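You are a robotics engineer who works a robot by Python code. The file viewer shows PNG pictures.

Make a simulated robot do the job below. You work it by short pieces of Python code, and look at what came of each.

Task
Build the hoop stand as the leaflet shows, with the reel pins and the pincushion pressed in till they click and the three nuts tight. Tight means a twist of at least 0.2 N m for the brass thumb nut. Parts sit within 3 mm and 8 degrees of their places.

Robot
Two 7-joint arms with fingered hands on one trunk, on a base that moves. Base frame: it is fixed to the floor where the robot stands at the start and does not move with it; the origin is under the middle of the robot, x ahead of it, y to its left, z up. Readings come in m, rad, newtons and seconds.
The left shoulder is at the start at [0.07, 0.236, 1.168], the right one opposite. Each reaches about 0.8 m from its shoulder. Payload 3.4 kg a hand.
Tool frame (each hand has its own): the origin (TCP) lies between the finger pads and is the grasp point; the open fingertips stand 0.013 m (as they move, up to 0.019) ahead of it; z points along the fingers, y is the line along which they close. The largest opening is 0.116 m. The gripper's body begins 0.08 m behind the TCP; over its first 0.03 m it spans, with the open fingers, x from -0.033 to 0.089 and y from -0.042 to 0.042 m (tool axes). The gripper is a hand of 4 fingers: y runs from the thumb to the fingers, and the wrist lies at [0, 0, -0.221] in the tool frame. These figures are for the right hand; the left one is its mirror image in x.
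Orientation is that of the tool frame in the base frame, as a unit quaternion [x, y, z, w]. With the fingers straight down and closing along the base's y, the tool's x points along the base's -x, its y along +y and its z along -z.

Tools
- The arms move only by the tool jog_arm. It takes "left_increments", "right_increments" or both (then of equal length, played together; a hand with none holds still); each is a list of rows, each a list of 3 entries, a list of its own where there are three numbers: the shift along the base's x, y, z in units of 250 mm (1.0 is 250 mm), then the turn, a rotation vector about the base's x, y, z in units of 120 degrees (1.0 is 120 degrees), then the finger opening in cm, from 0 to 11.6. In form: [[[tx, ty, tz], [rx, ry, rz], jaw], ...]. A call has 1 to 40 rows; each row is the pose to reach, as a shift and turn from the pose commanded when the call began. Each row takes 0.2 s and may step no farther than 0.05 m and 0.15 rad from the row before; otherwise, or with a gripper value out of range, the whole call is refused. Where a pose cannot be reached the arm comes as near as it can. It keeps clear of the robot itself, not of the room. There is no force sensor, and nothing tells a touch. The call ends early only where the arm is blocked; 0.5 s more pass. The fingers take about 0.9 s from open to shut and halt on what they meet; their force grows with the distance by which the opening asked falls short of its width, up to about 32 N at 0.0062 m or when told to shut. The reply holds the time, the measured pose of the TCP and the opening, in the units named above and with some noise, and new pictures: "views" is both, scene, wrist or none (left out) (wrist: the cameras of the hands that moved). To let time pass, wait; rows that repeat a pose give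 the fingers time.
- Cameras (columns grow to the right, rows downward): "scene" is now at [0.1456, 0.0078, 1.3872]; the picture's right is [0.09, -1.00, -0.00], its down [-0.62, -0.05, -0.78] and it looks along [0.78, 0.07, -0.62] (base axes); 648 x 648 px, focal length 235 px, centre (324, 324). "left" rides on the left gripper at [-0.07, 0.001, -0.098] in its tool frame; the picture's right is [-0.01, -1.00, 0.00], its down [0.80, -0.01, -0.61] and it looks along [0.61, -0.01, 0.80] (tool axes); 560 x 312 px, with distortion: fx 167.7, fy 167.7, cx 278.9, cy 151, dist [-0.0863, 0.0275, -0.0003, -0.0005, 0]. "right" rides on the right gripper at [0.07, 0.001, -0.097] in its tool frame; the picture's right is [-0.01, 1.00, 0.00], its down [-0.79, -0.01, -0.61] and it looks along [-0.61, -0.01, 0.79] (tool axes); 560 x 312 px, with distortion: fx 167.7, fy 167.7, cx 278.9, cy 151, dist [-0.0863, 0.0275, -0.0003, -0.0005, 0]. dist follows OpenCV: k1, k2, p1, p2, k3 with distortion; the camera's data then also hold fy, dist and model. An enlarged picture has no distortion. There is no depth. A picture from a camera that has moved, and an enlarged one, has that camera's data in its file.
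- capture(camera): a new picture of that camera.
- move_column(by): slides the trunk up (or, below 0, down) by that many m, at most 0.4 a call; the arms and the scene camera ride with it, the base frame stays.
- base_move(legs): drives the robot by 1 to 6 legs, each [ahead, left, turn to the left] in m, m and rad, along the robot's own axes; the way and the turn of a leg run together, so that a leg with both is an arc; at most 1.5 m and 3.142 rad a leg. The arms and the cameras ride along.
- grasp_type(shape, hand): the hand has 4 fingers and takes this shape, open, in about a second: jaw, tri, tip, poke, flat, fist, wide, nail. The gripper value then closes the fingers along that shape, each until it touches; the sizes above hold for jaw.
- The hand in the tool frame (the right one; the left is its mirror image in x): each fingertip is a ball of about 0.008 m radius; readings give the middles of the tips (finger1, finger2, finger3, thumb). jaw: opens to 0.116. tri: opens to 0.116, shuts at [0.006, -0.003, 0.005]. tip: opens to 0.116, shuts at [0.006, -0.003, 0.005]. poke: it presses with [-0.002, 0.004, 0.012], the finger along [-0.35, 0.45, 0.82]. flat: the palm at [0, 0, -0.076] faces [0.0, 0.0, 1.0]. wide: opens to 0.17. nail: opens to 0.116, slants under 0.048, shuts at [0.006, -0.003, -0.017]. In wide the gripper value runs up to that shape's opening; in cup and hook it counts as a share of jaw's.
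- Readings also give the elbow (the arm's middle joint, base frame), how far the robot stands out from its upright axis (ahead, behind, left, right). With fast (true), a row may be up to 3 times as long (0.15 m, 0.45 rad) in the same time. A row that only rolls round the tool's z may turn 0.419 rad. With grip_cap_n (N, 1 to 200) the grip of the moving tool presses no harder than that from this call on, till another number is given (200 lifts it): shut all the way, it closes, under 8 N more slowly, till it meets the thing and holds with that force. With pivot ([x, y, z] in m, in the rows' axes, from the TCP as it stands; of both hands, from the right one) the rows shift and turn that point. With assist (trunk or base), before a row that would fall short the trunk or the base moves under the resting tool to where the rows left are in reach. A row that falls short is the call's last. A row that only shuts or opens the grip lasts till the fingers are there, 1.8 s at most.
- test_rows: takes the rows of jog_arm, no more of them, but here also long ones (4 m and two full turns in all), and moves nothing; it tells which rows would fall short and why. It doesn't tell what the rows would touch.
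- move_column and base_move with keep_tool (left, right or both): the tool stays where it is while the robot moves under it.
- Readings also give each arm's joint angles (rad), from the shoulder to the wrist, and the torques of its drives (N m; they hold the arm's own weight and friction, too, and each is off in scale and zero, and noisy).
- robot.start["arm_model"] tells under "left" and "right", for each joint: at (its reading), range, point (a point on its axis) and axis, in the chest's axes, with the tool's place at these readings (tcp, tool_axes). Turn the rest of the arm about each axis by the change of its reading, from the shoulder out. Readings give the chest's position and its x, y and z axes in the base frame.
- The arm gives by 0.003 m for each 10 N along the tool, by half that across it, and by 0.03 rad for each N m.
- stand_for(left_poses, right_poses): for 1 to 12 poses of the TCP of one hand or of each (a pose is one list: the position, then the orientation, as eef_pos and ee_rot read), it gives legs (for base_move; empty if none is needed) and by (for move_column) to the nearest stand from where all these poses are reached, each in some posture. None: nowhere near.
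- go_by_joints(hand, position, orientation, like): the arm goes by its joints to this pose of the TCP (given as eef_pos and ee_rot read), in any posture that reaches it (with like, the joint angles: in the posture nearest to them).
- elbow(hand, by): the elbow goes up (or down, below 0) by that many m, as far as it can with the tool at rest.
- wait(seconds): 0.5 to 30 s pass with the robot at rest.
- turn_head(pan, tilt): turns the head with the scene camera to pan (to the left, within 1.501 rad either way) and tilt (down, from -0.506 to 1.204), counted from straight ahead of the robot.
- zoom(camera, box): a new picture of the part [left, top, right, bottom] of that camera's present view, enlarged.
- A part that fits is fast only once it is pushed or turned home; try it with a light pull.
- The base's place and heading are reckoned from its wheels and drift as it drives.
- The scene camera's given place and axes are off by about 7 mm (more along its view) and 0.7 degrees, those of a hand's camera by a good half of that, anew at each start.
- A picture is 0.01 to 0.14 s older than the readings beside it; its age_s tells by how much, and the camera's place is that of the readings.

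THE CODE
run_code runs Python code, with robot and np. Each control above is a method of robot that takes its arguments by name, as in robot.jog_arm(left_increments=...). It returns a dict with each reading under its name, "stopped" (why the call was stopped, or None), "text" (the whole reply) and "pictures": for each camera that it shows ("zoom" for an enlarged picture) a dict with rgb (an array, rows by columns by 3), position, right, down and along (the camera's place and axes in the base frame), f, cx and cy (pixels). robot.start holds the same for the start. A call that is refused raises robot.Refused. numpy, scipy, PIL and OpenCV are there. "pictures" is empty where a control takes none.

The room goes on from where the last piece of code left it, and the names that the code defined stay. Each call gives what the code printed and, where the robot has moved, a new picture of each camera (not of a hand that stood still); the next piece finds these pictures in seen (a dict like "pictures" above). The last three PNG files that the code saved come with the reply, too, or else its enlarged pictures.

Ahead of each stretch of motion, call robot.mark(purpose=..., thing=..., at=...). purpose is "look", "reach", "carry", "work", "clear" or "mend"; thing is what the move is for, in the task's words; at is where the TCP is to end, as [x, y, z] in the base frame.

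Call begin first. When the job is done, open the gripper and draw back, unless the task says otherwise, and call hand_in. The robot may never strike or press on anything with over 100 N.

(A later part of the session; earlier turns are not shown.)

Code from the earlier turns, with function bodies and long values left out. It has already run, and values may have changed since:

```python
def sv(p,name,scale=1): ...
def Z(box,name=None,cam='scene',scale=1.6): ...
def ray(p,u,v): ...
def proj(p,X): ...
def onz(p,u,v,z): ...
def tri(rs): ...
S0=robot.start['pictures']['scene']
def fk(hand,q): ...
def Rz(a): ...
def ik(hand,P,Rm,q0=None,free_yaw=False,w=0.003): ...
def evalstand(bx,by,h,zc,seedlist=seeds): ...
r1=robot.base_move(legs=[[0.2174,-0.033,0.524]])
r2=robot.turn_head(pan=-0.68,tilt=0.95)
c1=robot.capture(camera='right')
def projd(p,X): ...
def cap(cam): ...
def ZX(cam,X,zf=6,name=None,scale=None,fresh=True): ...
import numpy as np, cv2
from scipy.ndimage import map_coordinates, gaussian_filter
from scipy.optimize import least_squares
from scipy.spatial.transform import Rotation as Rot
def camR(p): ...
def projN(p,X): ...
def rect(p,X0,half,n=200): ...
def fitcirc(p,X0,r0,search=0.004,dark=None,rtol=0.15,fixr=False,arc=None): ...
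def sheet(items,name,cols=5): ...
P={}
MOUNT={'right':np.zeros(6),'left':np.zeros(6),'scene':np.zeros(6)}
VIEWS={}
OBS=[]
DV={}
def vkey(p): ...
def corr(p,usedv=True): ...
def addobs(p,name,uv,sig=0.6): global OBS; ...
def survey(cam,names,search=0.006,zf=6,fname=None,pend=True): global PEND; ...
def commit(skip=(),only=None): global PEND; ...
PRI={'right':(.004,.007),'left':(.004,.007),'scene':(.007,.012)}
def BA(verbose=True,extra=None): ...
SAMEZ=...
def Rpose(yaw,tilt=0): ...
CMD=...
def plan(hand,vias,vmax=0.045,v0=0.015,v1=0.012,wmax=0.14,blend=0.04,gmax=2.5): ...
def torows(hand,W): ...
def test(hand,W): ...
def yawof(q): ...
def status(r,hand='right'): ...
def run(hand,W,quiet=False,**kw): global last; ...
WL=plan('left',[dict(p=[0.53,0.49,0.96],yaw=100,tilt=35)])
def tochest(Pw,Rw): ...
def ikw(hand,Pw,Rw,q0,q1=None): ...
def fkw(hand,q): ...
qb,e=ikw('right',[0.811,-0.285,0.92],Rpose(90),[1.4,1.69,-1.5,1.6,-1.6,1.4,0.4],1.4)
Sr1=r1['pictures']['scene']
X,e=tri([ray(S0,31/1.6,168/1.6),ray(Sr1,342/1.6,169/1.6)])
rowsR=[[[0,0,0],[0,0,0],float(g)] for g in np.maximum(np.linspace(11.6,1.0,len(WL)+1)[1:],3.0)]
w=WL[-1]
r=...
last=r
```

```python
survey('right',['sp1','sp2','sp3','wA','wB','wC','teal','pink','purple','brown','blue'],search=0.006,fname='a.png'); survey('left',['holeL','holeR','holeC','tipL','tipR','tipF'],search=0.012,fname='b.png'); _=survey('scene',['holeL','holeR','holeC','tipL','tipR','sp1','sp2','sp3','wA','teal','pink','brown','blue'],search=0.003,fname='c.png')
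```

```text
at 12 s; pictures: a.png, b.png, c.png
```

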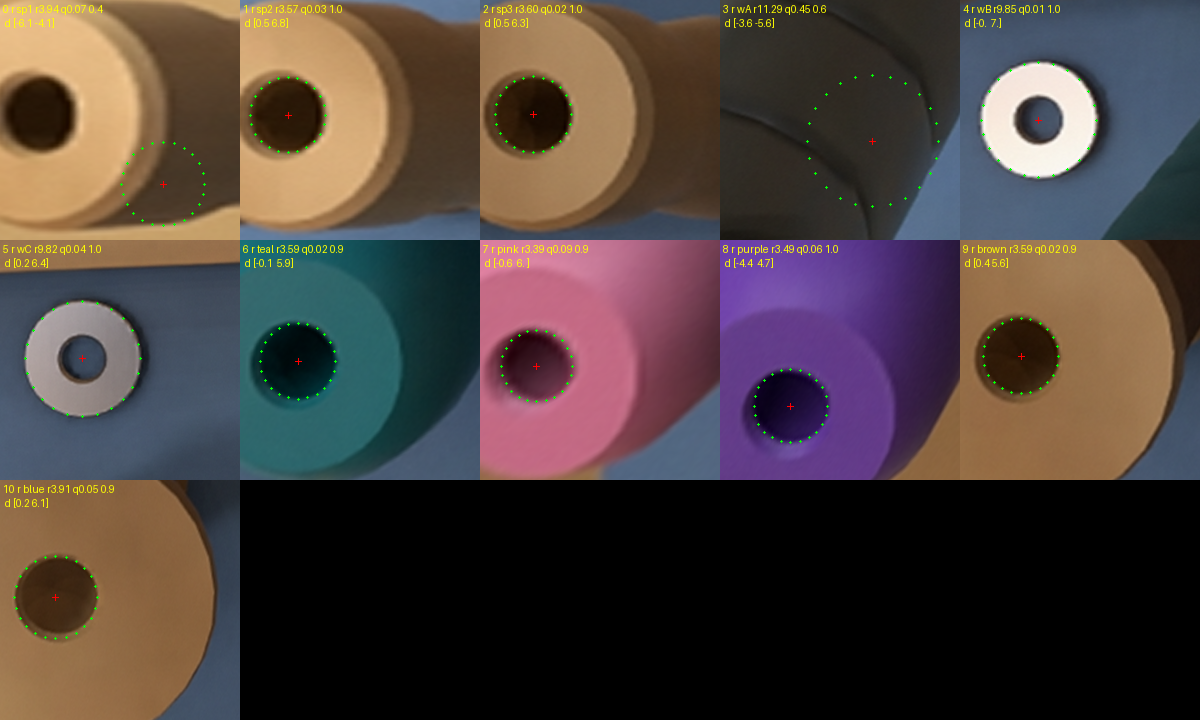

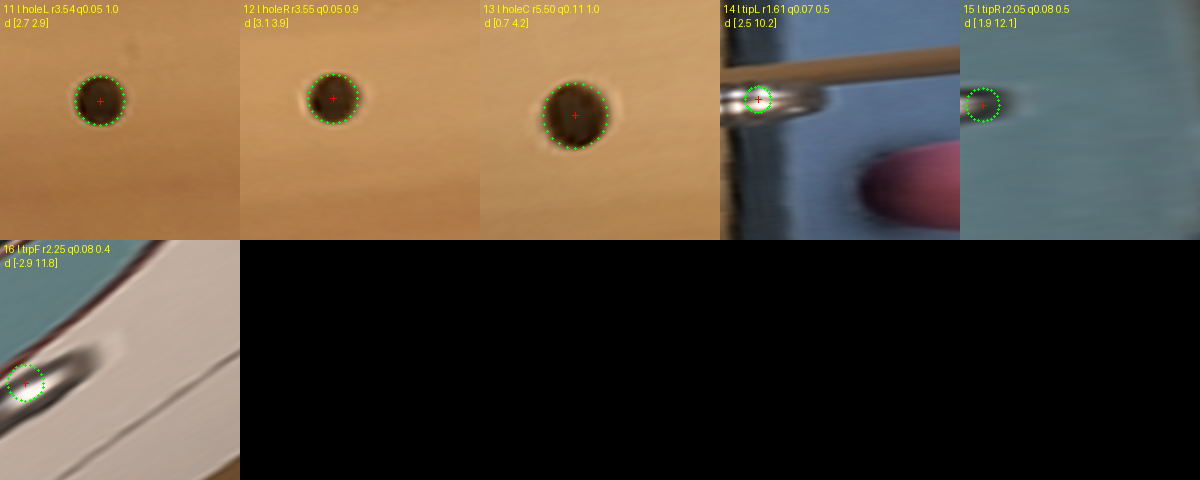

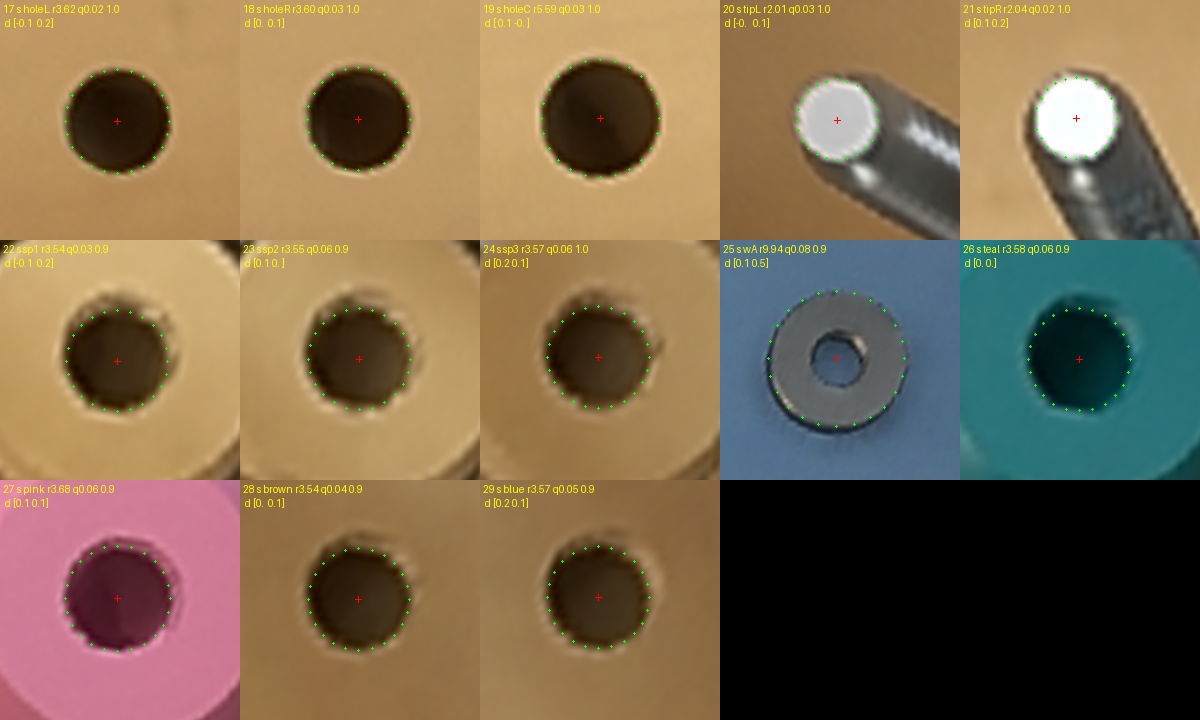

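```python
commit(skip=(0,3,14,15,16,25)); _=BA()
a=ZX('scene',[0.812,-0.335,0.83],7,'a.png'); b=ZX('right',[0.812,-0.30,0.83],4,'b.png'); c=ZX('left',[0.6,0.25,0.86],2.5,'c.png')
```

```text
n 53 rms 0.26 worst [('right', 'blue', np.float64(0.7)), ('right', 'blue', np.float64(0.7)), ('right', 'brown', np.float64(0.6)), ('right', 'brown', np.float64(0.5))]
right [2.8 1.5 2.  6.4 6.8 1.5] +- [1.6 1.7 2.5 2.7 2.7 2.7]
left [-3.   1.6 -2.2 -2.8 -3.5 -0.4] +- [2.3 2.3 1.8 4.2 3.7 2.7]
scene [ 0.6  1.9  7.4 -0.9 -4.5  1.6] +- [2.4 2.3 3.  3.5 3.2 3.1]
blue [ 0.7392 -0.3547  0.8306] [1.7 1.5 2.4]
brown [ 0.7367 -0.295   0.8305] [1.5 1.4 2.4]
holeC [0.7016 0.1626 0.8014] [1.2 0.9 2.1]
holeL [0.4879 0.2748 0.8014] [1.4 1.5 2.1]
holeR [0.4956 0.2053 0.8014] [1.3 1.4 2.1]
pink [ 0.5326 -0.1097  0.8183] [1.4 1.5 2.4]
purple [ 0.5157 -0.2441  0.8183] [1.8 1.7 2.4]
sp1 [ 0.8049 -0.1078  0.8602] [1.1 1.  2.5]
sp2 [ 0.8074 -0.1675  0.8602] [1.2 1.1 2.4]
sp3 [ 0.81   -0.2275  0.8602] [1.3 1.2 2.4]
teal [ 0.6782 -0.2563  0.8183] [1.5 1.4 2.4]
tipF [0.7104 0.2641 0.9215] [1.2 1.1 2.2]
tipL [0.5279 0.3444 0.9215] [1.5 1.5 2.2]
tipR [0.5499 0.1463 0.9215] [1.2 1.4 2.2]
wA [ 0.6986 -0.2031  0.7928] [1.4 1.2 2.4]
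wB [ 0.7766 -0.1977  0.7929] [1.3 1.2 2.4]
wC [ 0.777  -0.2987  0.7928] [1.5 1.4 2.4]
at 12 s; pictures: a.png, b.png, c.png
```

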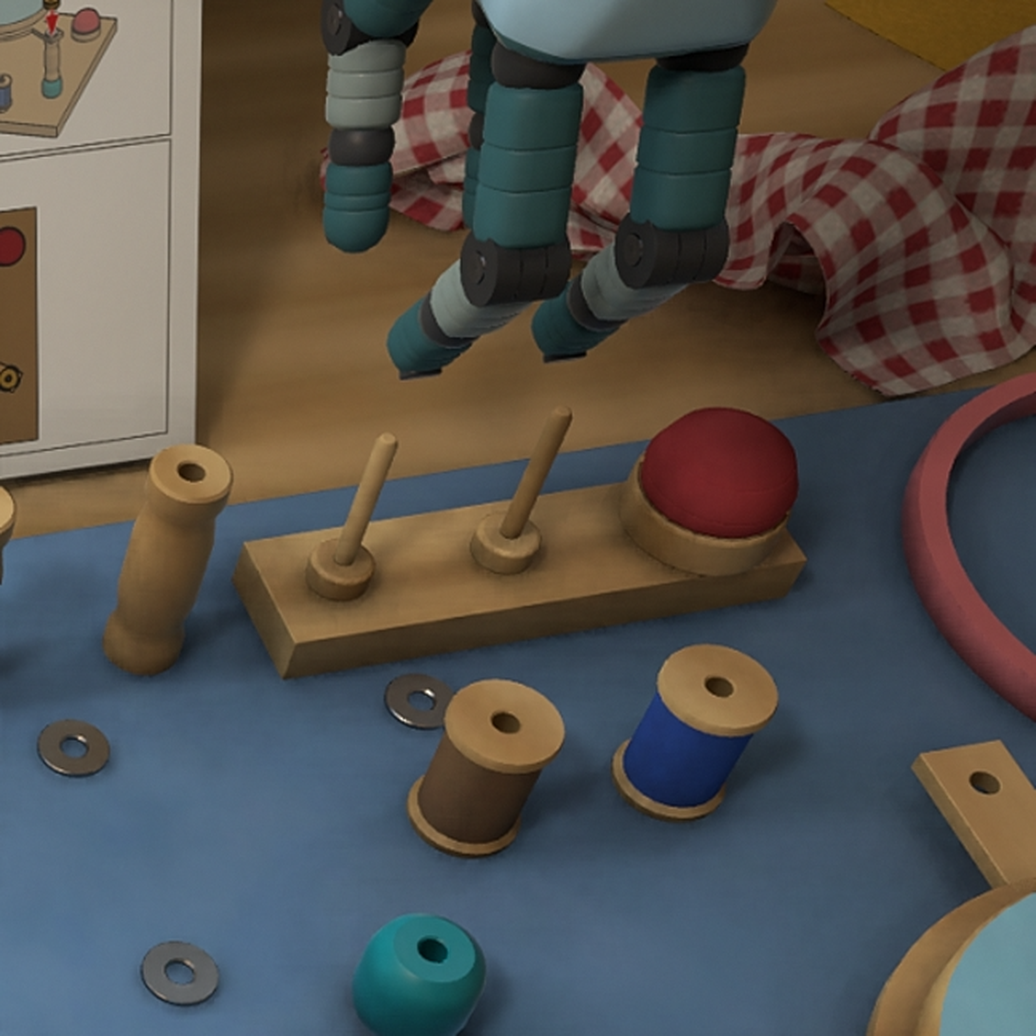

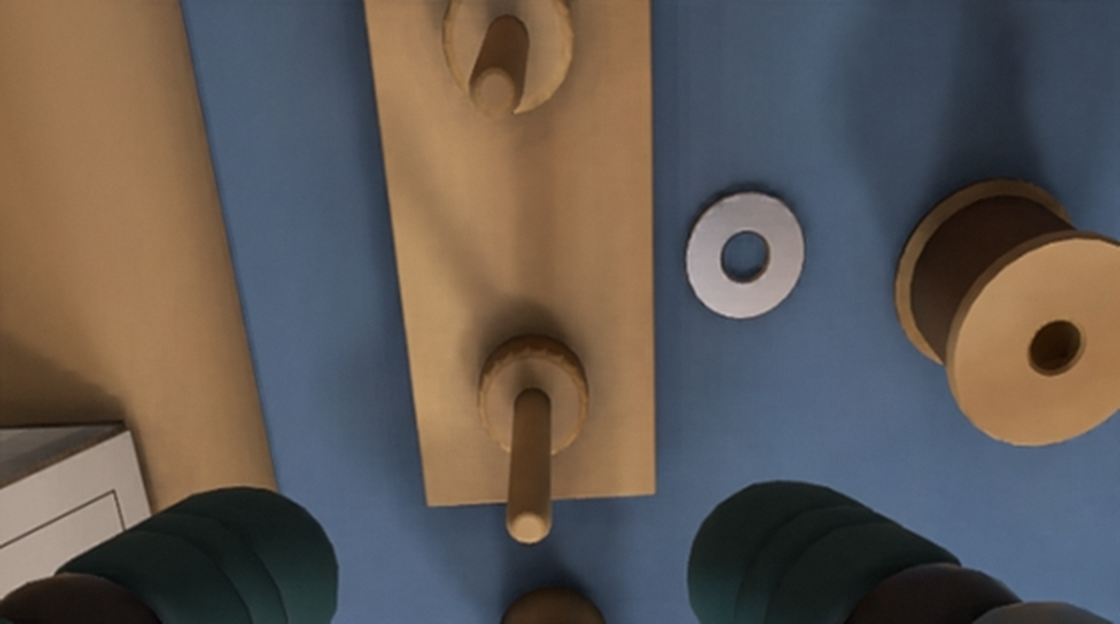

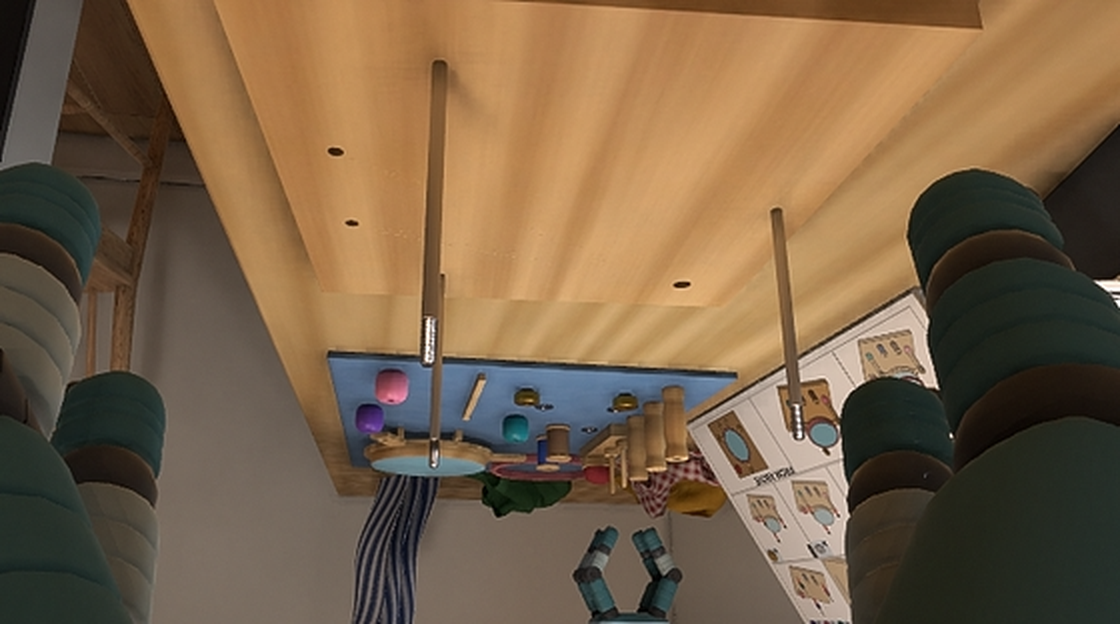

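```python
def toolpose(r,hand='right'): return np.array(r[hand+'_eef_pos']),Rot.from_quat(r[hand+'_ee_rot']).as_matrix()
# nominal mount, from the pictures' own data
tp,tR=toolpose(last); p=cap('right'); print(tR.T@(p['position']-tp)); print(tR.T@camR(p))
def virt(p,X,half,n=300,up=(0,0,1)):
    """view aimed at X, 'half' metres to each side at that distance; returns image and a function pixel->ray"""
    o=p['position']; w=np.array(X)-o; D=np.linalg.norm(w); w/=D; u=np.cross(w,up); u/=np.linalg.norm(u); v=np.cross(w,u)
    s=(np.arange(n)+.5)/n*2*half-half
    G=np.array(X)+s[None,:,None]*u+s[:,None,None]*v
    uv=projN(p,G)-.5
    im=cv2.remap(np.asarray(p['rgb']).astype(np.float32),uv[...,0].astype(np.float32),uv[...,1].astype(np.float32),cv2.INTER_CUBIC,borderMode=cv2.BORDER_CONSTANT)
    return np.clip(im,0,255).astype(np.uint8),(np.array(X),u,v,D)
def grid(im,half,step=0.002):
    im=im.copy(); n=im.shape[0]; k=int(half/step)
    for i in range(-k,k+1):
        x=int(round(n/2+i*step/half*n/2-.5)); L=10 if i%5==0 else 4
        cv2.line(im,(x,n//2-L),(x,n//2+L),(255,255,0),1); cv2.line(im,(n//2-L,x),(n//2+L,x),(255,255,0),1)
    return im
items=[];TV=[]
tipsnom=[[0.019,0.023,0.005],[-0.019,0.023,0.005],[-0.019,-0.023,0.005],[0.019,-0.023,0.005]]
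for t in tipsnom:
    X=tp+tR@np.array(t); zz=ZX('right',X,3.5); im,fr=virt(corr(zz,False),X,0.014,400); TV.append((zz,im,fr))
    im=np.clip((im/255.)**0.6*255,0,255).astype(np.uint8); im=grid(im,0.014); cv2.circle(im,(200,200),int(0.008/0.014*200),(255,0,0),1); items.append((str(t),im))
for cam in ('scene','left'):
  for t in tipsnom[1:3]:
    X=tp+tR@np.array(t); zz=ZX(cam,X,6); im,fr=virt(corr(zz),X,0.014,400)
    im=np.clip((im/255.)**0.6*255,0,255).astype(np.uint8); im=grid(im,0.014); cv2.circle(im,(200,200),int(0.008/0.014*200),(255,0,0),1); items.append((cam+str(t),im))
sheet(items,'a.png',4)
```

```text
[ 0.0677 -0.001  -0.0975]
[[-0.0083 -0.7952 -0.6063]
 [ 1.     -0.0069 -0.0047]
 [-0.0004 -0.6064  0.7952]]
at 12 s; pictures: a.png
```

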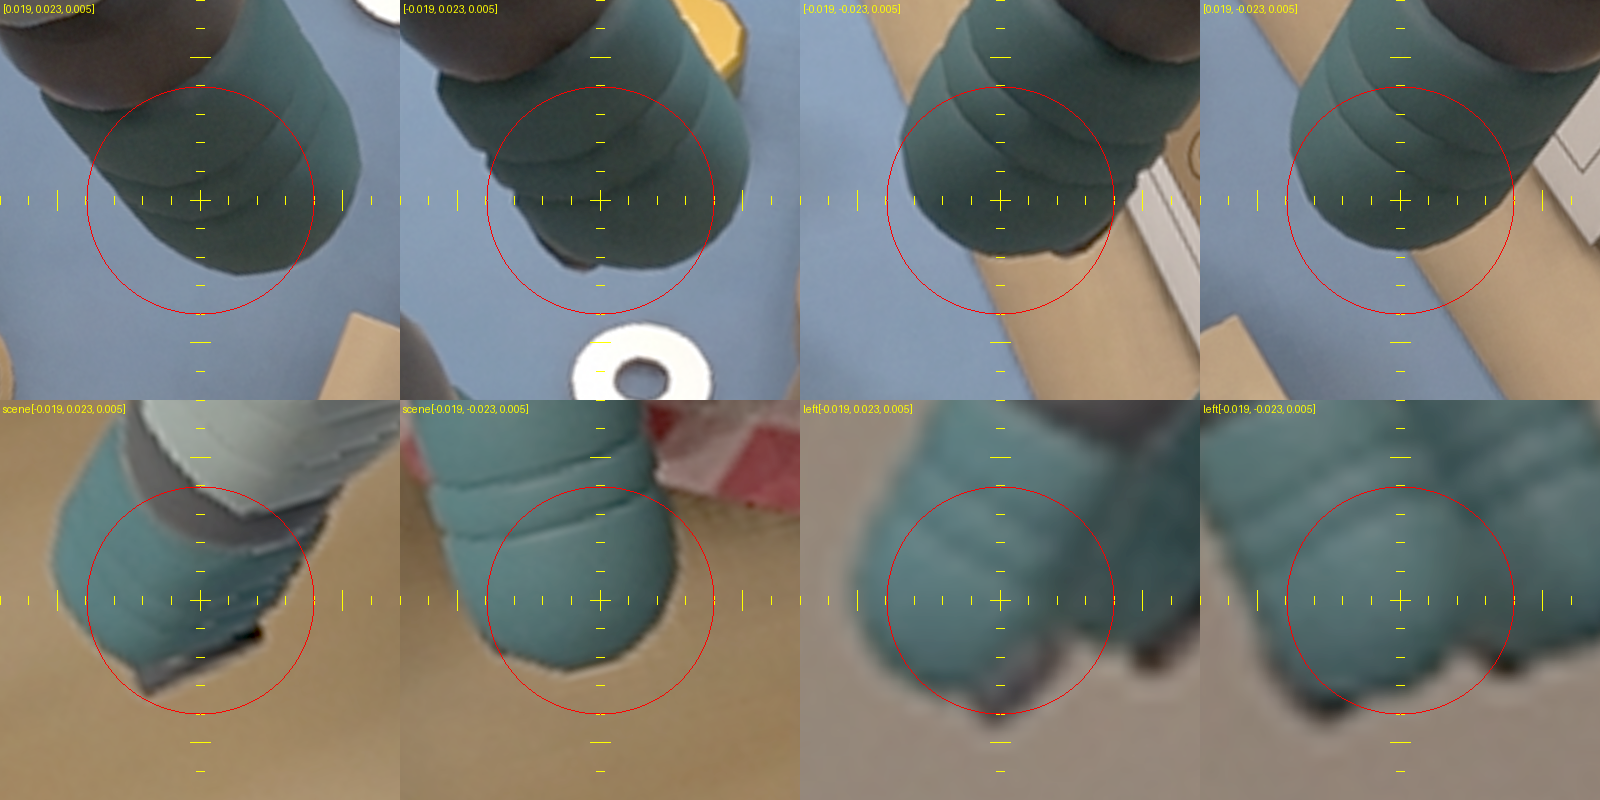

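```python
MN={'right':[],'left':[]}
def addmn(r,pics=None):
    for h in ('right','left'):
        p=(pics or {}).get(h)
        if p is None: continue
        tp,tR=toolpose(r,h); U,_,Vt=np.linalg.svd(camR(p)); MN[h].append(np.r_[tR.T@(p['position']-tp),Rot.from_matrix(tR.T@U@Vt@MR0[h].T).as_rotvec()])
def ortho(M): U,_,Vt=np.linalg.svd(M); return U@Vt
MR0={'right':ortho(np.array([[-0.0083,-0.7952,-0.6063],[1,-0.0069,-0.0047],[-0.0004,-0.6064,0.7952]])),'left':ortho(np.array([[-0.008,0.795,0.606],[-1,-0.006,-0.006],[0,-0.606,0.795]]))}
addmn(robot.start,robot.start['pictures'])
addmn(r2,{'right':c1['pictures']['right']})
addmn(last,{'right':cap('right'),'left':cap('left')})
print(np.array(MN['right']));print(np.array(MN['left']))
SPEC={'right':np.array([0.07,0.001,-0.097]),'left':np.array([-0.07,0.001,-0.098])}
def mount(h):
    m=np.array(MN[h]); t=(m[:,:3].sum(0)+6*SPEC[h])/(len(m)+6); return t,Rot.from_rotvec(m[:,3:].mean(0)).as_matrix()@MR0[h]
def tool(h='right',p=None):
    p=p or cap(h); t,R=mount(h); Rt=ortho(camR(p))@R.T; return p['position']-Rt@t,Rt
print(tool())
def fitarc(im,c0,r0,a0,a1,w=25):
    g=gaussian_filter(im.astype(float),(1.5,1.5,0)); th=np.radians(np.linspace(a0,a1,50)); c=np.array(c0,float); rr=r0
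    for it in range(3):
        t=np.linspace(-w,w,101); xx=c[0]+(rr+t)[None]*np.cos(th)[:,None]; yy=c[1]+(rr+t)[None]*np.sin(th)[:,None]
        v=np.stack([map_coordinates(g[...,k],[yy,xx],order=1,mode='nearest') for k in range(3)],-1); e=np.linalg.norm(np.gradient(v,axis=1),axis=-1); k=e.argmax(1)
        px=xx[np.arange(50),k];py=yy[np.arange(50),k]
        s=least_squares(lambda v:np.r_[np.hypot(px-v[0],py-v[1])-v[2],0.5*(v[2]-r0)],[c[0],c[1],rr],loss='cauchy'); c=s.x[:2];rr=s.x[2]; w=10
    return c,rr,np.median(np.abs(s.fun))
TIPOBS=[]
tp,tR=tool()
for (zz,im,fr),t,c0,ar in zip(TV,tipsnom,[(247,162),(236,156),(214,143),(202,137)],[(-10,125),(-10,85),(95,195),(55,195)]):
    c,rr,q=fitarc(im,c0,113,*ar); X,u,v,D=fr; Y=X+((c[0]+.5)/200-1)*0.014*u+((c[1]+.5)/200-1)*0.014*v
    pc=corr(zz,False); uv=projN(pc,Y); n=np.array([(uv[0]-zz['cx'])/zz['f'],(uv[1]-zz['cy'])/zz['f']])
    TIPOBS.append((np.array(t),n)); d=Y-(tp+tR@np.array(t)); print(t,c.round(1),round(rr/200*14,2),round(q,2),'off mm',round(d@u*1000,1),round(d@v*1000,1))
```

```text
[[ 0.0701  0.0023 -0.0991  0.0035  0.      0.0017]
 [ 0.0695  0.0013 -0.0972  0.0036  0.0009  0.0009]
 [ 0.0677 -0.001  -0.0975 -0.      0.      0.    ]]
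[[-0.0702  0.0004 -0.0971  0.0004 -0.0002  0.0021]
 [-0.0696 -0.001  -0.0961  0.0002  0.0015 -0.0009]]
(array([ 0.812 , -0.2846,  0.9196]), array([[-0.0048, -1.    , -0.0024],
       [-1.    ,  0.0048,  0.0031],
       [-0.0031,  0.0024, -1.    ]]))
[0.019, 0.023, 0.005] [246.1 161.4] 7.94 0.39 off mm 0.9 -1.5
[-0.019, 0.023, 0.005] [235.3 157.6] 7.96 0.33 off mm 0.4 -1.6
[-0.019, -0.023, 0.005] [213.3 145.9] 7.87 0.43 off mm -0.0 -1.8
[0.019, -0.023, 0.005] [201.8 138.6] 7.84 0.37 off mm -0.3 -1.9
at 12 s; pictures: none, as the robot has not moved
```

```python
def BA(verbose=True):
    names=sorted({o[1] for o in OBS}); vk=list({o[0] for o in OBS}); cams=['right','left','scene']
    ni={n:i for i,n in enumerate(names)}; vi={k:i for i,k in enumerate(vk)}
    V=np.array([vi[o[0]] for o in OBS]);N=np.array([ni[o[1]] for o in OBS]);XY=np.array([o[2] for o in OBS]);SG=np.array([o[3] for o in OBS])
    VC=np.array([cams.index(VIEWS[k][0]) for k in vk]);VP=np.array([VIEWS[k][1] for k in vk]);VR=np.array([VIEWS[k][2] for k in vk])
    P0=np.array([P[n] for n in names])
    pri=np.array([[PRI[c][0]]*3+[PRI[c][1]]*3 for c in cams])
    dvs=np.array([[.0001]*3+[.0002]*3 for k in vk])
    mt,mR=mount('right'); TT=np.array([t for t,n in TIPOBS]); TN=np.array([n for t,n in TIPOBS])
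    def un(x): return x[:18].reshape(3,6),x[18:18+6*len(vk)].reshape(-1,6),x[18+6*len(vk):].reshape(-1,3)
    def res(x):
        m,dv,X=un(x)
        pos=VP+np.einsum('vij,vj->vi',VR,m[VC,:3])+dv[:,:3]
        R=Rot.from_rotvec(dv[:,3:]).as_matrix()@VR@Rot.from_rotvec(m[VC,3:]).as_matrix()
        d=np.einsum('oji,oj->oi',R[V],X[N]-pos[V])
        e=(d[:,:2]/d[:,2:]-XY)/np.sqrt(SG[:,None]**2/2+(0.00012/d[:,2:])**2)
        ex=[]
        D={n:X[i] for n,i in ni.items()}
        for grp in SAMEZ:
            g=[D[n][2] for n in grp if n in D]
            if len(g)>1: ex+=list((np.array(g)-np.mean(g))/0.00015)
        dt=(TT-(mt+mR@m[0,:3]))@(mR@Rot.from_rotvec(m[0,3:]).as_matrix())
        et=(dt[:,:2]/dt[:,2:]-TN)*dt[:,2:]/0.0008
        return np.r_[e.ravel(),(m/pri).ravel(),(dv/dvs).ravel(),((X-P0)/0.05).ravel(),ex,et.ravel()]
    x0=np.r_[np.array([MOUNT[c] for c in cams]).ravel(),np.array([DV.get(k,np.zeros(6)) for k in vk]).ravel(),P0.ravel()]
    s=least_squares(res,x0,loss='soft_l1',f_scale=2.5,x_scale=1e-3)
    m,dv,X=un(s.x)
    for i,c in enumerate(cams): MOUNT[c]=m[i]
    for k,i in vi.items(): DV[k]=dv[i]
    sd=np.sqrt(np.diag(np.linalg.inv(s.jac.T@s.jac))); ms,_,Xs=un(sd)
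    for n,i in ni.items(): P[n]=X[i].copy()
    e=np.linalg.norm(s.fun[:2*len(OBS)].reshape(-1,2),axis=1)
    if verbose:
        print('n',len(OBS),'rms',np.sqrt((e**2).mean()).round(2),'worst',[(OBS[i][0][0],OBS[i][1],float(round(e[i],1))) for i in np.argsort(-e)[:4]],'tips',(s.fun[-2*len(TT):]*0.8).round(1))
        for i,c in enumerate(cams): print(c,(m[i]*1000).round(1),'+-',(ms[i]*1000).round(1))
        if verbose!=2:
            for n,i in ni.items(): print(n,X[i],(Xs[i]*1000).round(1))
    return e
_=BA()
def rr_(p,u,v,s): return ray(corr(p),u/s,v/s)
for n,(u1,v1,u2,v2) in {'pin1':(387,439,528.5,527),'pin2':(562,413,493,96),'pin1b':(346,556,532,403),'pin2b':(512,530,507,37),'hc1':(290,642,654,494),'hc2':(244,543,427,506)}.items():
    X,e=tri([rr_(a,u1,v1,1.6),rr_(b,u2,v2,2)]); P[n]=X; print(n,X,np.round(np.array(e)*1000,1))
print('holder bottom',onz(corr(a),285/1.6,678/1.6,0.79))
```

```text
n 53 rms 0.44 worst [('right', 'blue', 1.3), ('right', 'blue', 1.1), ('right', 'teal', 0.9), ('scene', 'pink', 0.9)] tips [ 0.3 -0.4  0.1  0.  -0.  -0.2 -0.  -0.6]
right [ 3.1 -0.2  3.   5.7  6.8  0.7] +- [0.5 0.5 1.3 1.8 1.1 1.3]
left [-4.2  1.5 -0.8  0.3 -3.   1.9] +- [1.6 1.7 0.7 2.9 2.7 1.7]
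scene [ 1.1  3.3  8.6 -0.8 -4.4  1.3] +- [1.1 1.3 1.5 2.4 1.4 1.6]
blue [ 0.7389 -0.3553  0.8288] [0.5 0.8 1. ]
brown [ 0.7365 -0.2956  0.8286] [0.4 0.7 1. ]
holeC [0.7011 0.1622 0.7996] [0.8 0.4 0.8]
holeL [0.4875 0.2742 0.7996] [0.9 0.6 0.8]
holeR [0.4952 0.2048 0.7995] [0.9 0.6 0.8]
pink [ 0.5321 -0.1104  0.8166] [0.6 0.8 0.9]
purple [ 0.5154 -0.2449  0.8165] [0.7 0.9 0.9]
sp1 [ 0.8045 -0.1082  0.8585] [0.4 0.5 1.1]
sp2 [ 0.8071 -0.168   0.8585] [0.4 0.5 1.1]
sp3 [ 0.8097 -0.228   0.8585] [0.4 0.6 1. ]
teal [ 0.6779 -0.2569  0.8165] [0.5 0.7 0.9]
tipF [0.7097 0.2636 0.9199] [0.9 0.6 0.9]
tipL [0.5273 0.3438 0.9199] [1.  0.7 1. ]
tipR [0.5493 0.1458 0.9199] [0.7 0.6 0.9]
wA [ 0.6983 -0.2036  0.7911] [0.5 0.7 1. ]
wB [ 0.7763 -0.1982  0.7911] [0.4 0.6 1. ]
wC [ 0.7768 -0.2992  0.7911] [0.4 0.7 1. ]
pin1 [ 0.8123 -0.2826  0.8596] [0.3 0.3]
pin2 [ 0.8145 -0.3323  0.8595] [0. 0.]
pin1b [ 0.8123 -0.2834  0.815 ] [0.3 0.3]
pin2b [ 0.8144 -0.3331  0.8151] [0.2 0.2]
hc1 [ 0.7921 -0.2632  0.8046] [0.8 0.8]
hc2 [ 0.8311 -0.2622  0.8049] [0. 0.]
holder bottom [ 0.7921 -0.2647  0.79  ]
at 12 s; pictures: none, as the robot has not moved
```

```python
PINCH=np.array([0.019,0,0.005])
def tcp_for(X,yaw,off=PINCH,tilt=0): return np.array(X,float)-Rpose(yaw,tilt)@off
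def fingers(g):
    out=[]
    for sx in (1,-1):
        for sy in (1,-1):
            t=np.array([sx*.019,sy*(g/2+.008),.005]);k=np.array([sx*.019,sy*(.044+(g-.03)*.3),-.041]);b_=np.array([sx*.019,sy*.026,-.078])
            out+=[np.r_[t+(k-t)*s,.009+.002*s] for s in np.linspace(0,1,12)]+[np.r_[k+(b_-k)*s,.011] for s in np.linspace(0,1,8)]
    return np.array(out)
def clear(tcp,yaw,g,obst,tilt=0):
    F=fingers(g); W=tcp+F[:,:3]@Rpose(yaw,tilt).T; res={}
    for n,(x,y,rad,top) in obst.items():
        dr=np.clip(np.hypot(W[:,0]-x,W[:,1]-y)-rad,0,None); dz=np.clip(W[:,2]-top,0,None); res[n]=round(float((np.hypot(dr,dz)-F[:,3]).min()*1000),1)
    return res
OB={'sp3':(.8097,-.228,.012,.859),'pin2':(.8145,-.3327,.003,.86),'brown':(.7365,-.2956,.016,.829),'blue':(.7389,-.3553,.016,.829),'cush':(.817,-.393,.025,.842)}
for yaw in (160,170,180,190,200,210): print(yaw,clear(tcp_for([.8123,-.283,.832],yaw),yaw,.015,OB))
ERR=[]
def st(h='right'):
    p=cap(h); addmn(last,{h:p}); tp,tR=tool(h,p); c=CMD[h]; e=tp-c['p']; er=Rot.from_matrix(tR@Rpose(c['yaw'],c['tilt']).T).as_rotvec()
    ERR.append((h,dict(c),e,er))
    print(f"t={last['time_s']} {h} cmd={c['p']} yaw={c['yaw']:.1f} true-cmd mm={(e*1000).round(1)} mrad={(er*1000).round(0)} w={last[h+'_gripper_width']} q={last[h+'_joint angles']} tq={last[h+'_joint torques']} chest={last['chest position'][2]}")
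    print('  tips',last[h+'_fingertips'])
    return tp,tR,e
def go(vias,hand='right',cap_n=None,**kw):
    W=plan(hand,vias,**kw); k={} if cap_n is None else {'grip_cap_n':cap_n}
    run(hand,W,quiet=True,**k); return st(hand)
hv=tcp_for([.8123,-.283,.878],188)
robot.mark(purpose='reach',thing='reel pin',at=[float(x) for x in tcp_for([.8123,-.283,.832],188)])
tp,tR,e=go([dict(p=hv,yaw=188,g=1.5)],wmax=0.148)
_=survey('right',['sp1','sp2','sp3','wA','wB','wC','teal','pink','purple','brown','blue','holeL','holeR','holeC'],search=0.004,fname='a.png')
b=ZX('right',[.8123,-.283,.84],3,'b.png'); c=ZX('scene',[.8123,-.283,.85],7,'c.png')
```

```text
160 {'sp3': 3.6, 'pin2': 10.3, 'brown': 11.3, 'blue': 46.2, 'cush': 49.8}
170 {'sp3': 3.2, 'pin2': 6.4, 'brown': 11.1, 'blue': 41.5, 'cush': 47.5}
180 {'sp3': 1.6, 'pin2': 4.5, 'brown': 13.1, 'blue': 38.2, 'cush': 46.5}
190 {'sp3': 2.1, 'pin2': 5.1, 'brown': 16.7, 'blue': 36.5, 'cush': 46.9}
200 {'sp3': 4.6, 'pin2': 8.2, 'brown': 12.8, 'blue': 36.3, 'cush': 42.2}
210 {'sp3': 8.6, 'pin2': 6.2, 'brown': 11.1, 'blue': 37.6, 'cush': 36.7}
t=14.8 right cmd=[ 0.7935 -0.2856  0.883 ] yaw=188.0 true-cmd mm=[-0.   0.8  0.8] mrad=[-6.  5.  2.] w=0.0138 q=[1.278, 1.733, -1.513, 1.684, -1.552, 1.339, -1.244] tq=[4.2, 3.44, 6.71, -0.31, 0.02, -0.07, -0.02] chest=1.169
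  tips [[0.019, 0.015, 0.005], [-0.0192, 0.0146, 0.0051], [-0.0189, -0.0147, 0.0041], [0.0183, -0.0144, 0.0049]]
at 15 s; pictures: scene, right, a.png, b.png, c.png
```

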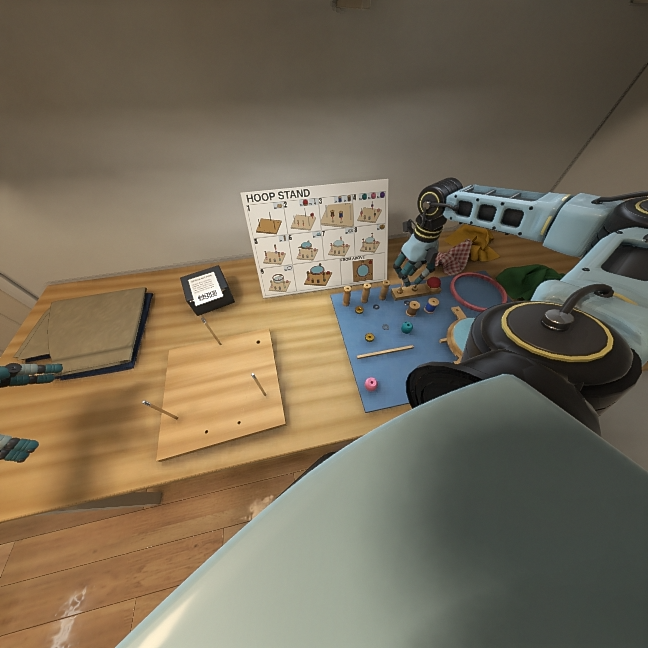

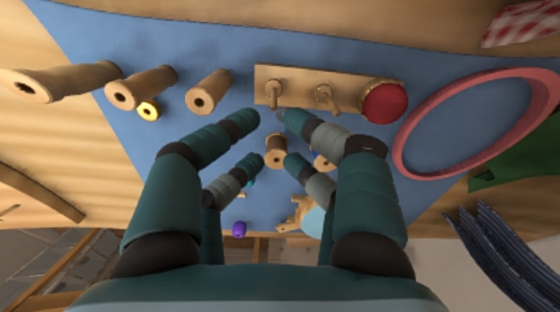

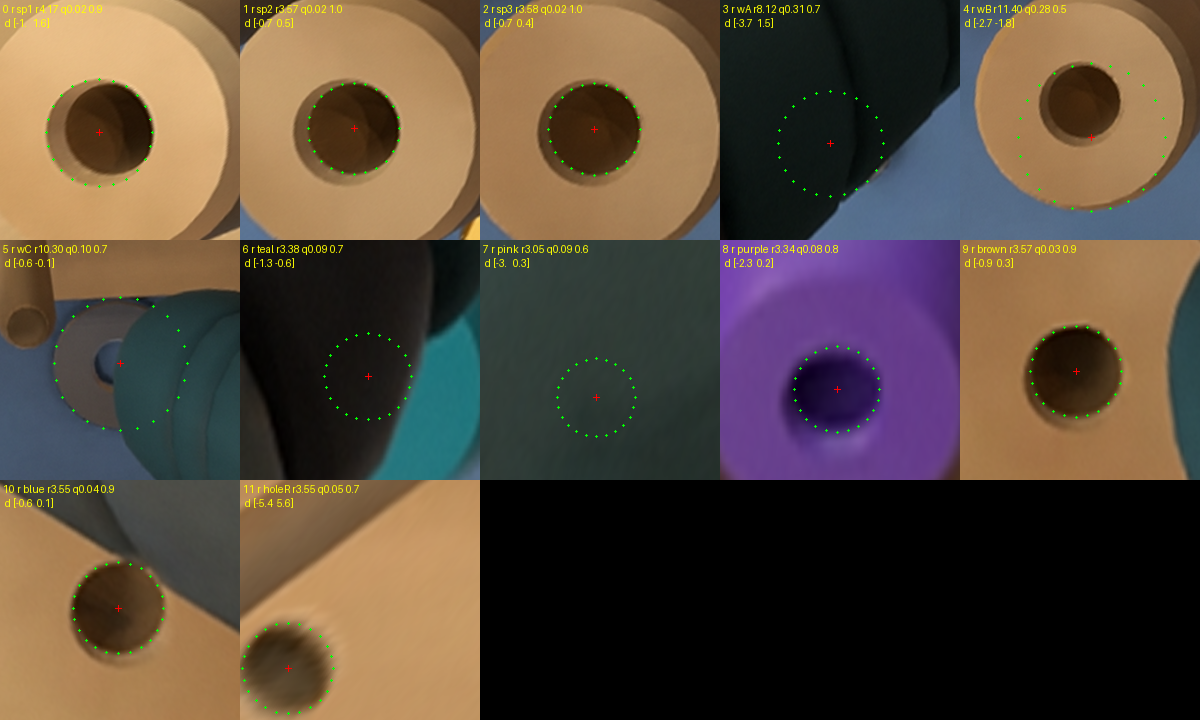

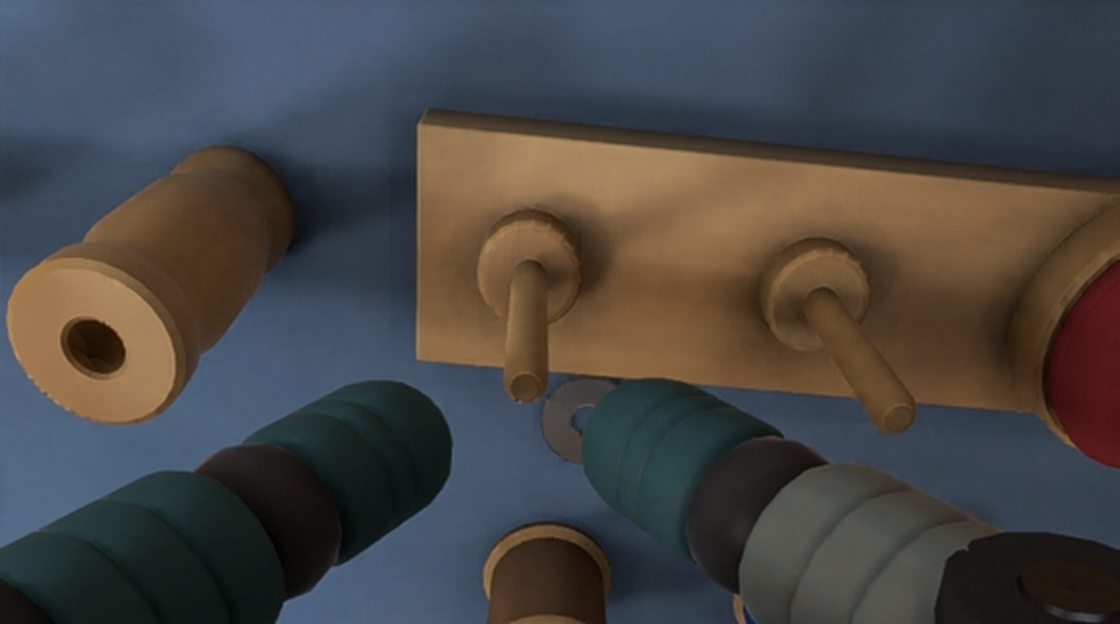

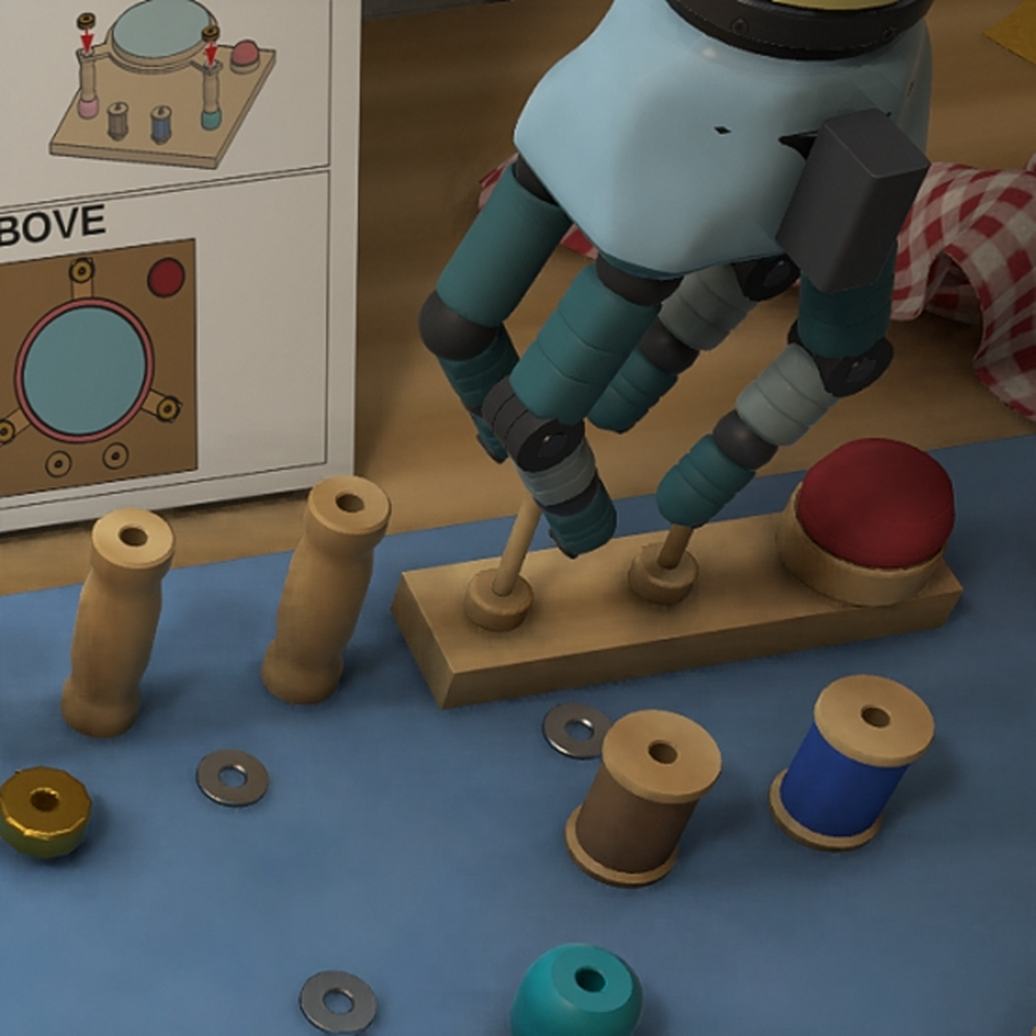

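```python
commit(only=(1,2,8,9,10,11))
addobs(a,'pin1',(387/1.6,439/1.6),1.5);addobs(a,'pin2',(562/1.6,413/1.6),1.5);addobs(b,'pin1',(524/2,387/2),1);addobs(b,'pin2',(898/2,418/2),1)
SAMEZ.append(('pin1','pin2'))
_=BA()
bc=corr(b); its=[]
for n in ('pin1','pin2'):
    zz=corr(ZX('right',[*P[n][:2],0.813],6))
    C,rr,q,im=fitcirc(zz,[*P[n][:2],0.8135],0.0085,0.002); print(n,C,rr,q); its.append((n,im))
zz=corr(ZX('right',[0.817,-0.392,0.82],2.5,'b.png'))
C,rr,q,im=fitcirc(zz,[0.817,-0.392,0.82],0.024,0.005); print(C,rr,q); its.append(('c',im))
sheet(its,'a.png')
```

```text
n 63 rms 0.55 worst [('right', 'blue', 1.3), ('scene', 'pink', 1.1), ('right', 'pink', 1.1), ('right', 'teal', 1.0)] tips [ 0.  -0.3 -0.3  0.2 -0.4 -0.  -0.4 -0.4]
right [ 3.3 -0.1  3.1  7.6  7.3  1.1] +- [0.2 0.4 0.5 0.7 0.5 0.6]
left [-4.4  3.1 -1.   2.3 -4.3  2.7] +- [1.3 1.1 0.6 2.2 2.5 1.5]
scene [ 0.7  2.7  8.5 -2.7 -3.8  1.3] +- [0.8 1.1 0.7 1.7 1.2 0.9]
blue [ 0.7384 -0.3555  0.8284] [0.2 0.2 0.6]
brown [ 0.7359 -0.2957  0.8282] [0.2 0.2 0.6]
holeC [0.7    0.162  0.8003] [0.4 0.2 0.6]
holeL [0.4868 0.274  0.8003] [0.4 0.4 0.6]
holeR [0.4944 0.2047 0.8003] [0.4 0.3 0.6]
pin1 [ 0.8115 -0.2827  0.8595] [0.3 0.2 0.9]
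pin2 [ 0.8137 -0.3329  0.8595] [0.3 0.3 0.9]
pink [ 0.5315 -0.1104  0.8163] [0.3 0.3 0.7]
purple [ 0.5146 -0.245   0.8162] [0.4 0.3 0.7]
sp1 [ 0.8039 -0.1081  0.8581] [0.3 0.2 0.7]
sp2 [ 0.8066 -0.1679  0.8581] [0.2 0.1 0.6]
sp3 [ 0.8091 -0.2279  0.8581] [0.1 0.1 0.6]
teal [ 0.6773 -0.2569  0.8162] [0.2 0.2 0.6]
tipF [0.7088 0.263  0.9204] [0.4 0.4 0.7]
tipL [0.5268 0.3435 0.9204] [0.5 0.5 0.7]
tipR [0.5488 0.1458 0.9204] [0.3 0.3 0.7]
wA [ 0.6977 -0.2037  0.7905] [0.2 0.2 0.7]
wB [ 0.7757 -0.1982  0.7905] [0.2 0.2 0.7]
wC [ 0.7762 -0.2994  0.7905] [0.2 0.2 0.7]
pin1 [ 0.8118 -0.2826  0.8135] 0.008630378525259224 (0.08098818440590545, 0.875)
pin2 [ 0.8139 -0.3324  0.8135] 0.008626208872236212 (0.056072452055796314, 0.8611111111111112)
[ 0.8154 -0.3938  0.82  ] 0.022176617649130762 (0.29849763730057716, 0.6527777777777778)
at 15 s; pictures: b.png, a.png
```

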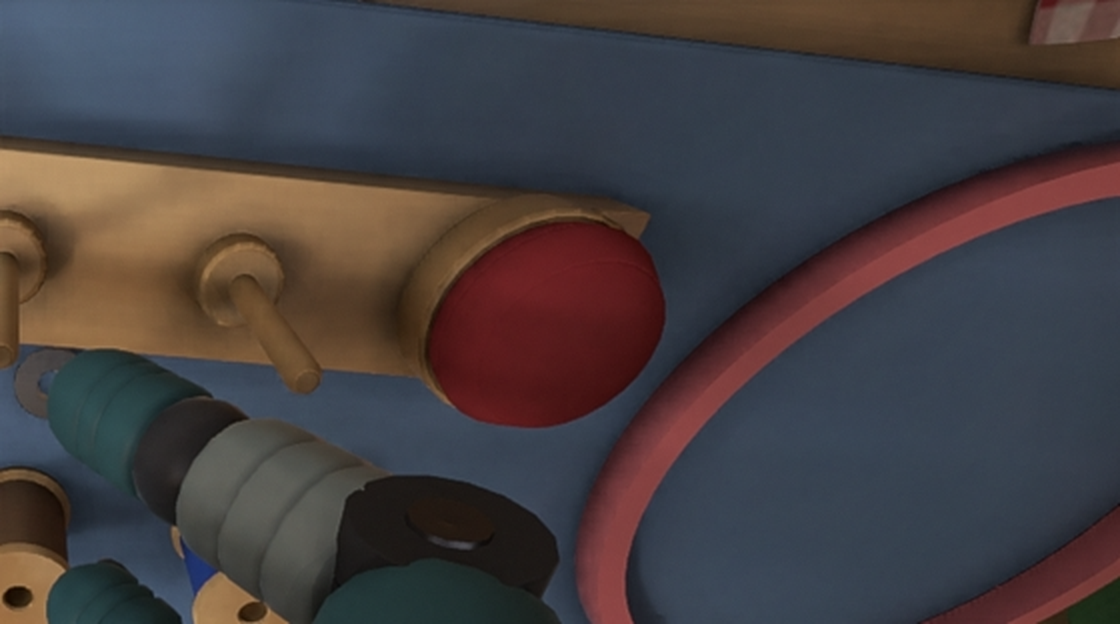

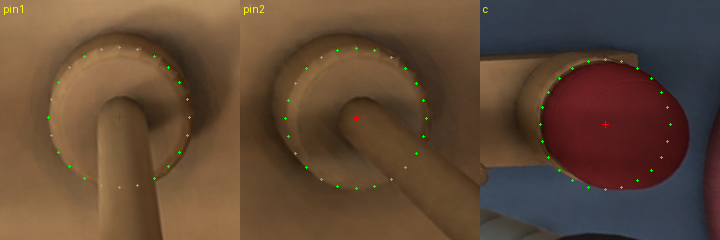

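```python
def aim(X,off=PINCH,yaw=None,hand='right',tilt=None):
    h,c,e,er=[x for x in ERR if x[0]==hand][-1]
    yaw=CMD[hand]['yaw'] if yaw is None else yaw; tilt=CMD[hand]['tilt'] if tilt is None else tilt
    return np.array(X,float)-Rot.from_rotvec(er).as_matrix()@Rpose(yaw,tilt)@np.array(off)-e
def grip(g,cap_n=None,hand='right',n=1):
    c=CMD[hand]; W=[np.r_[c['p'],c['yaw'],c['tilt'],g]]*n
    run(hand,W,quiet=True,**({} if cap_n is None else {'grip_cap_n':cap_n})); return st(hand)
X=np.array([.8117,-.2826,.835])
print(clear(aim(X,yaw=200),200,.014,OB))
tp,tR,e=go([dict(p=aim(X,yaw=200),yaw=200)],vmax=0.02,v1=0.006)
print('pinch at',tp+tR@PINCH)
tp,tR,e=grip(0,cap_n=25)
G=dict(tp=tp,tR=tR)
a=ZX('right',[.8117,-.2826,.835],3.5,'a.png'); b=ZX('scene',[.8123,-.283,.84],8,'b.png')
```

```text
{'sp3': 6.4, 'pin2': 8.7, 'brown': 12.6, 'blue': 36.5, 'cush': 43.5}
t=16.0 right cmd=[ 0.7939 -0.2899  0.8393] yaw=200.0 true-cmd mm=[-1.  -0.7  1.9] mrad=[-4.  0. -4.] w=0.0138 q=[1.208, 1.696, -1.58, 1.634, -1.55, 1.199, -1.464] tq=[4.12, 3.41, 6.07, -0.57, -0.03, -0.09, -0.01] chest=1.169
  tips [[0.019, 0.015, 0.005], [-0.0192, 0.0146, 0.0051], [-0.0189, -0.0147, 0.0041], [0.0183, -0.0144, 0.0049]]
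pinch at [ 0.8108 -0.2842  0.8362]
t=17.3 right cmd=[ 0.7939 -0.2899  0.8393] yaw=200.0 true-cmd mm=[-1.  -0.5  1.8] mrad=[-4. -0. -4.] w=0.0001 q=[1.208, 1.696, -1.58, 1.635, -1.55, 1.199, -1.464] tq=[4.53, 3.67, 6.1, -0.32, 0.03, -0.05, 0.02] chest=1.169
  tips [[0.0193, 0.0089, 0.0055], [-0.0195, 0.0052, 0.0024], [-0.0192, -0.0046, 0.0031], [0.0192, -0.006, 0.0036]]
at 17 s; pictures: scene, right, a.png, b.png
```

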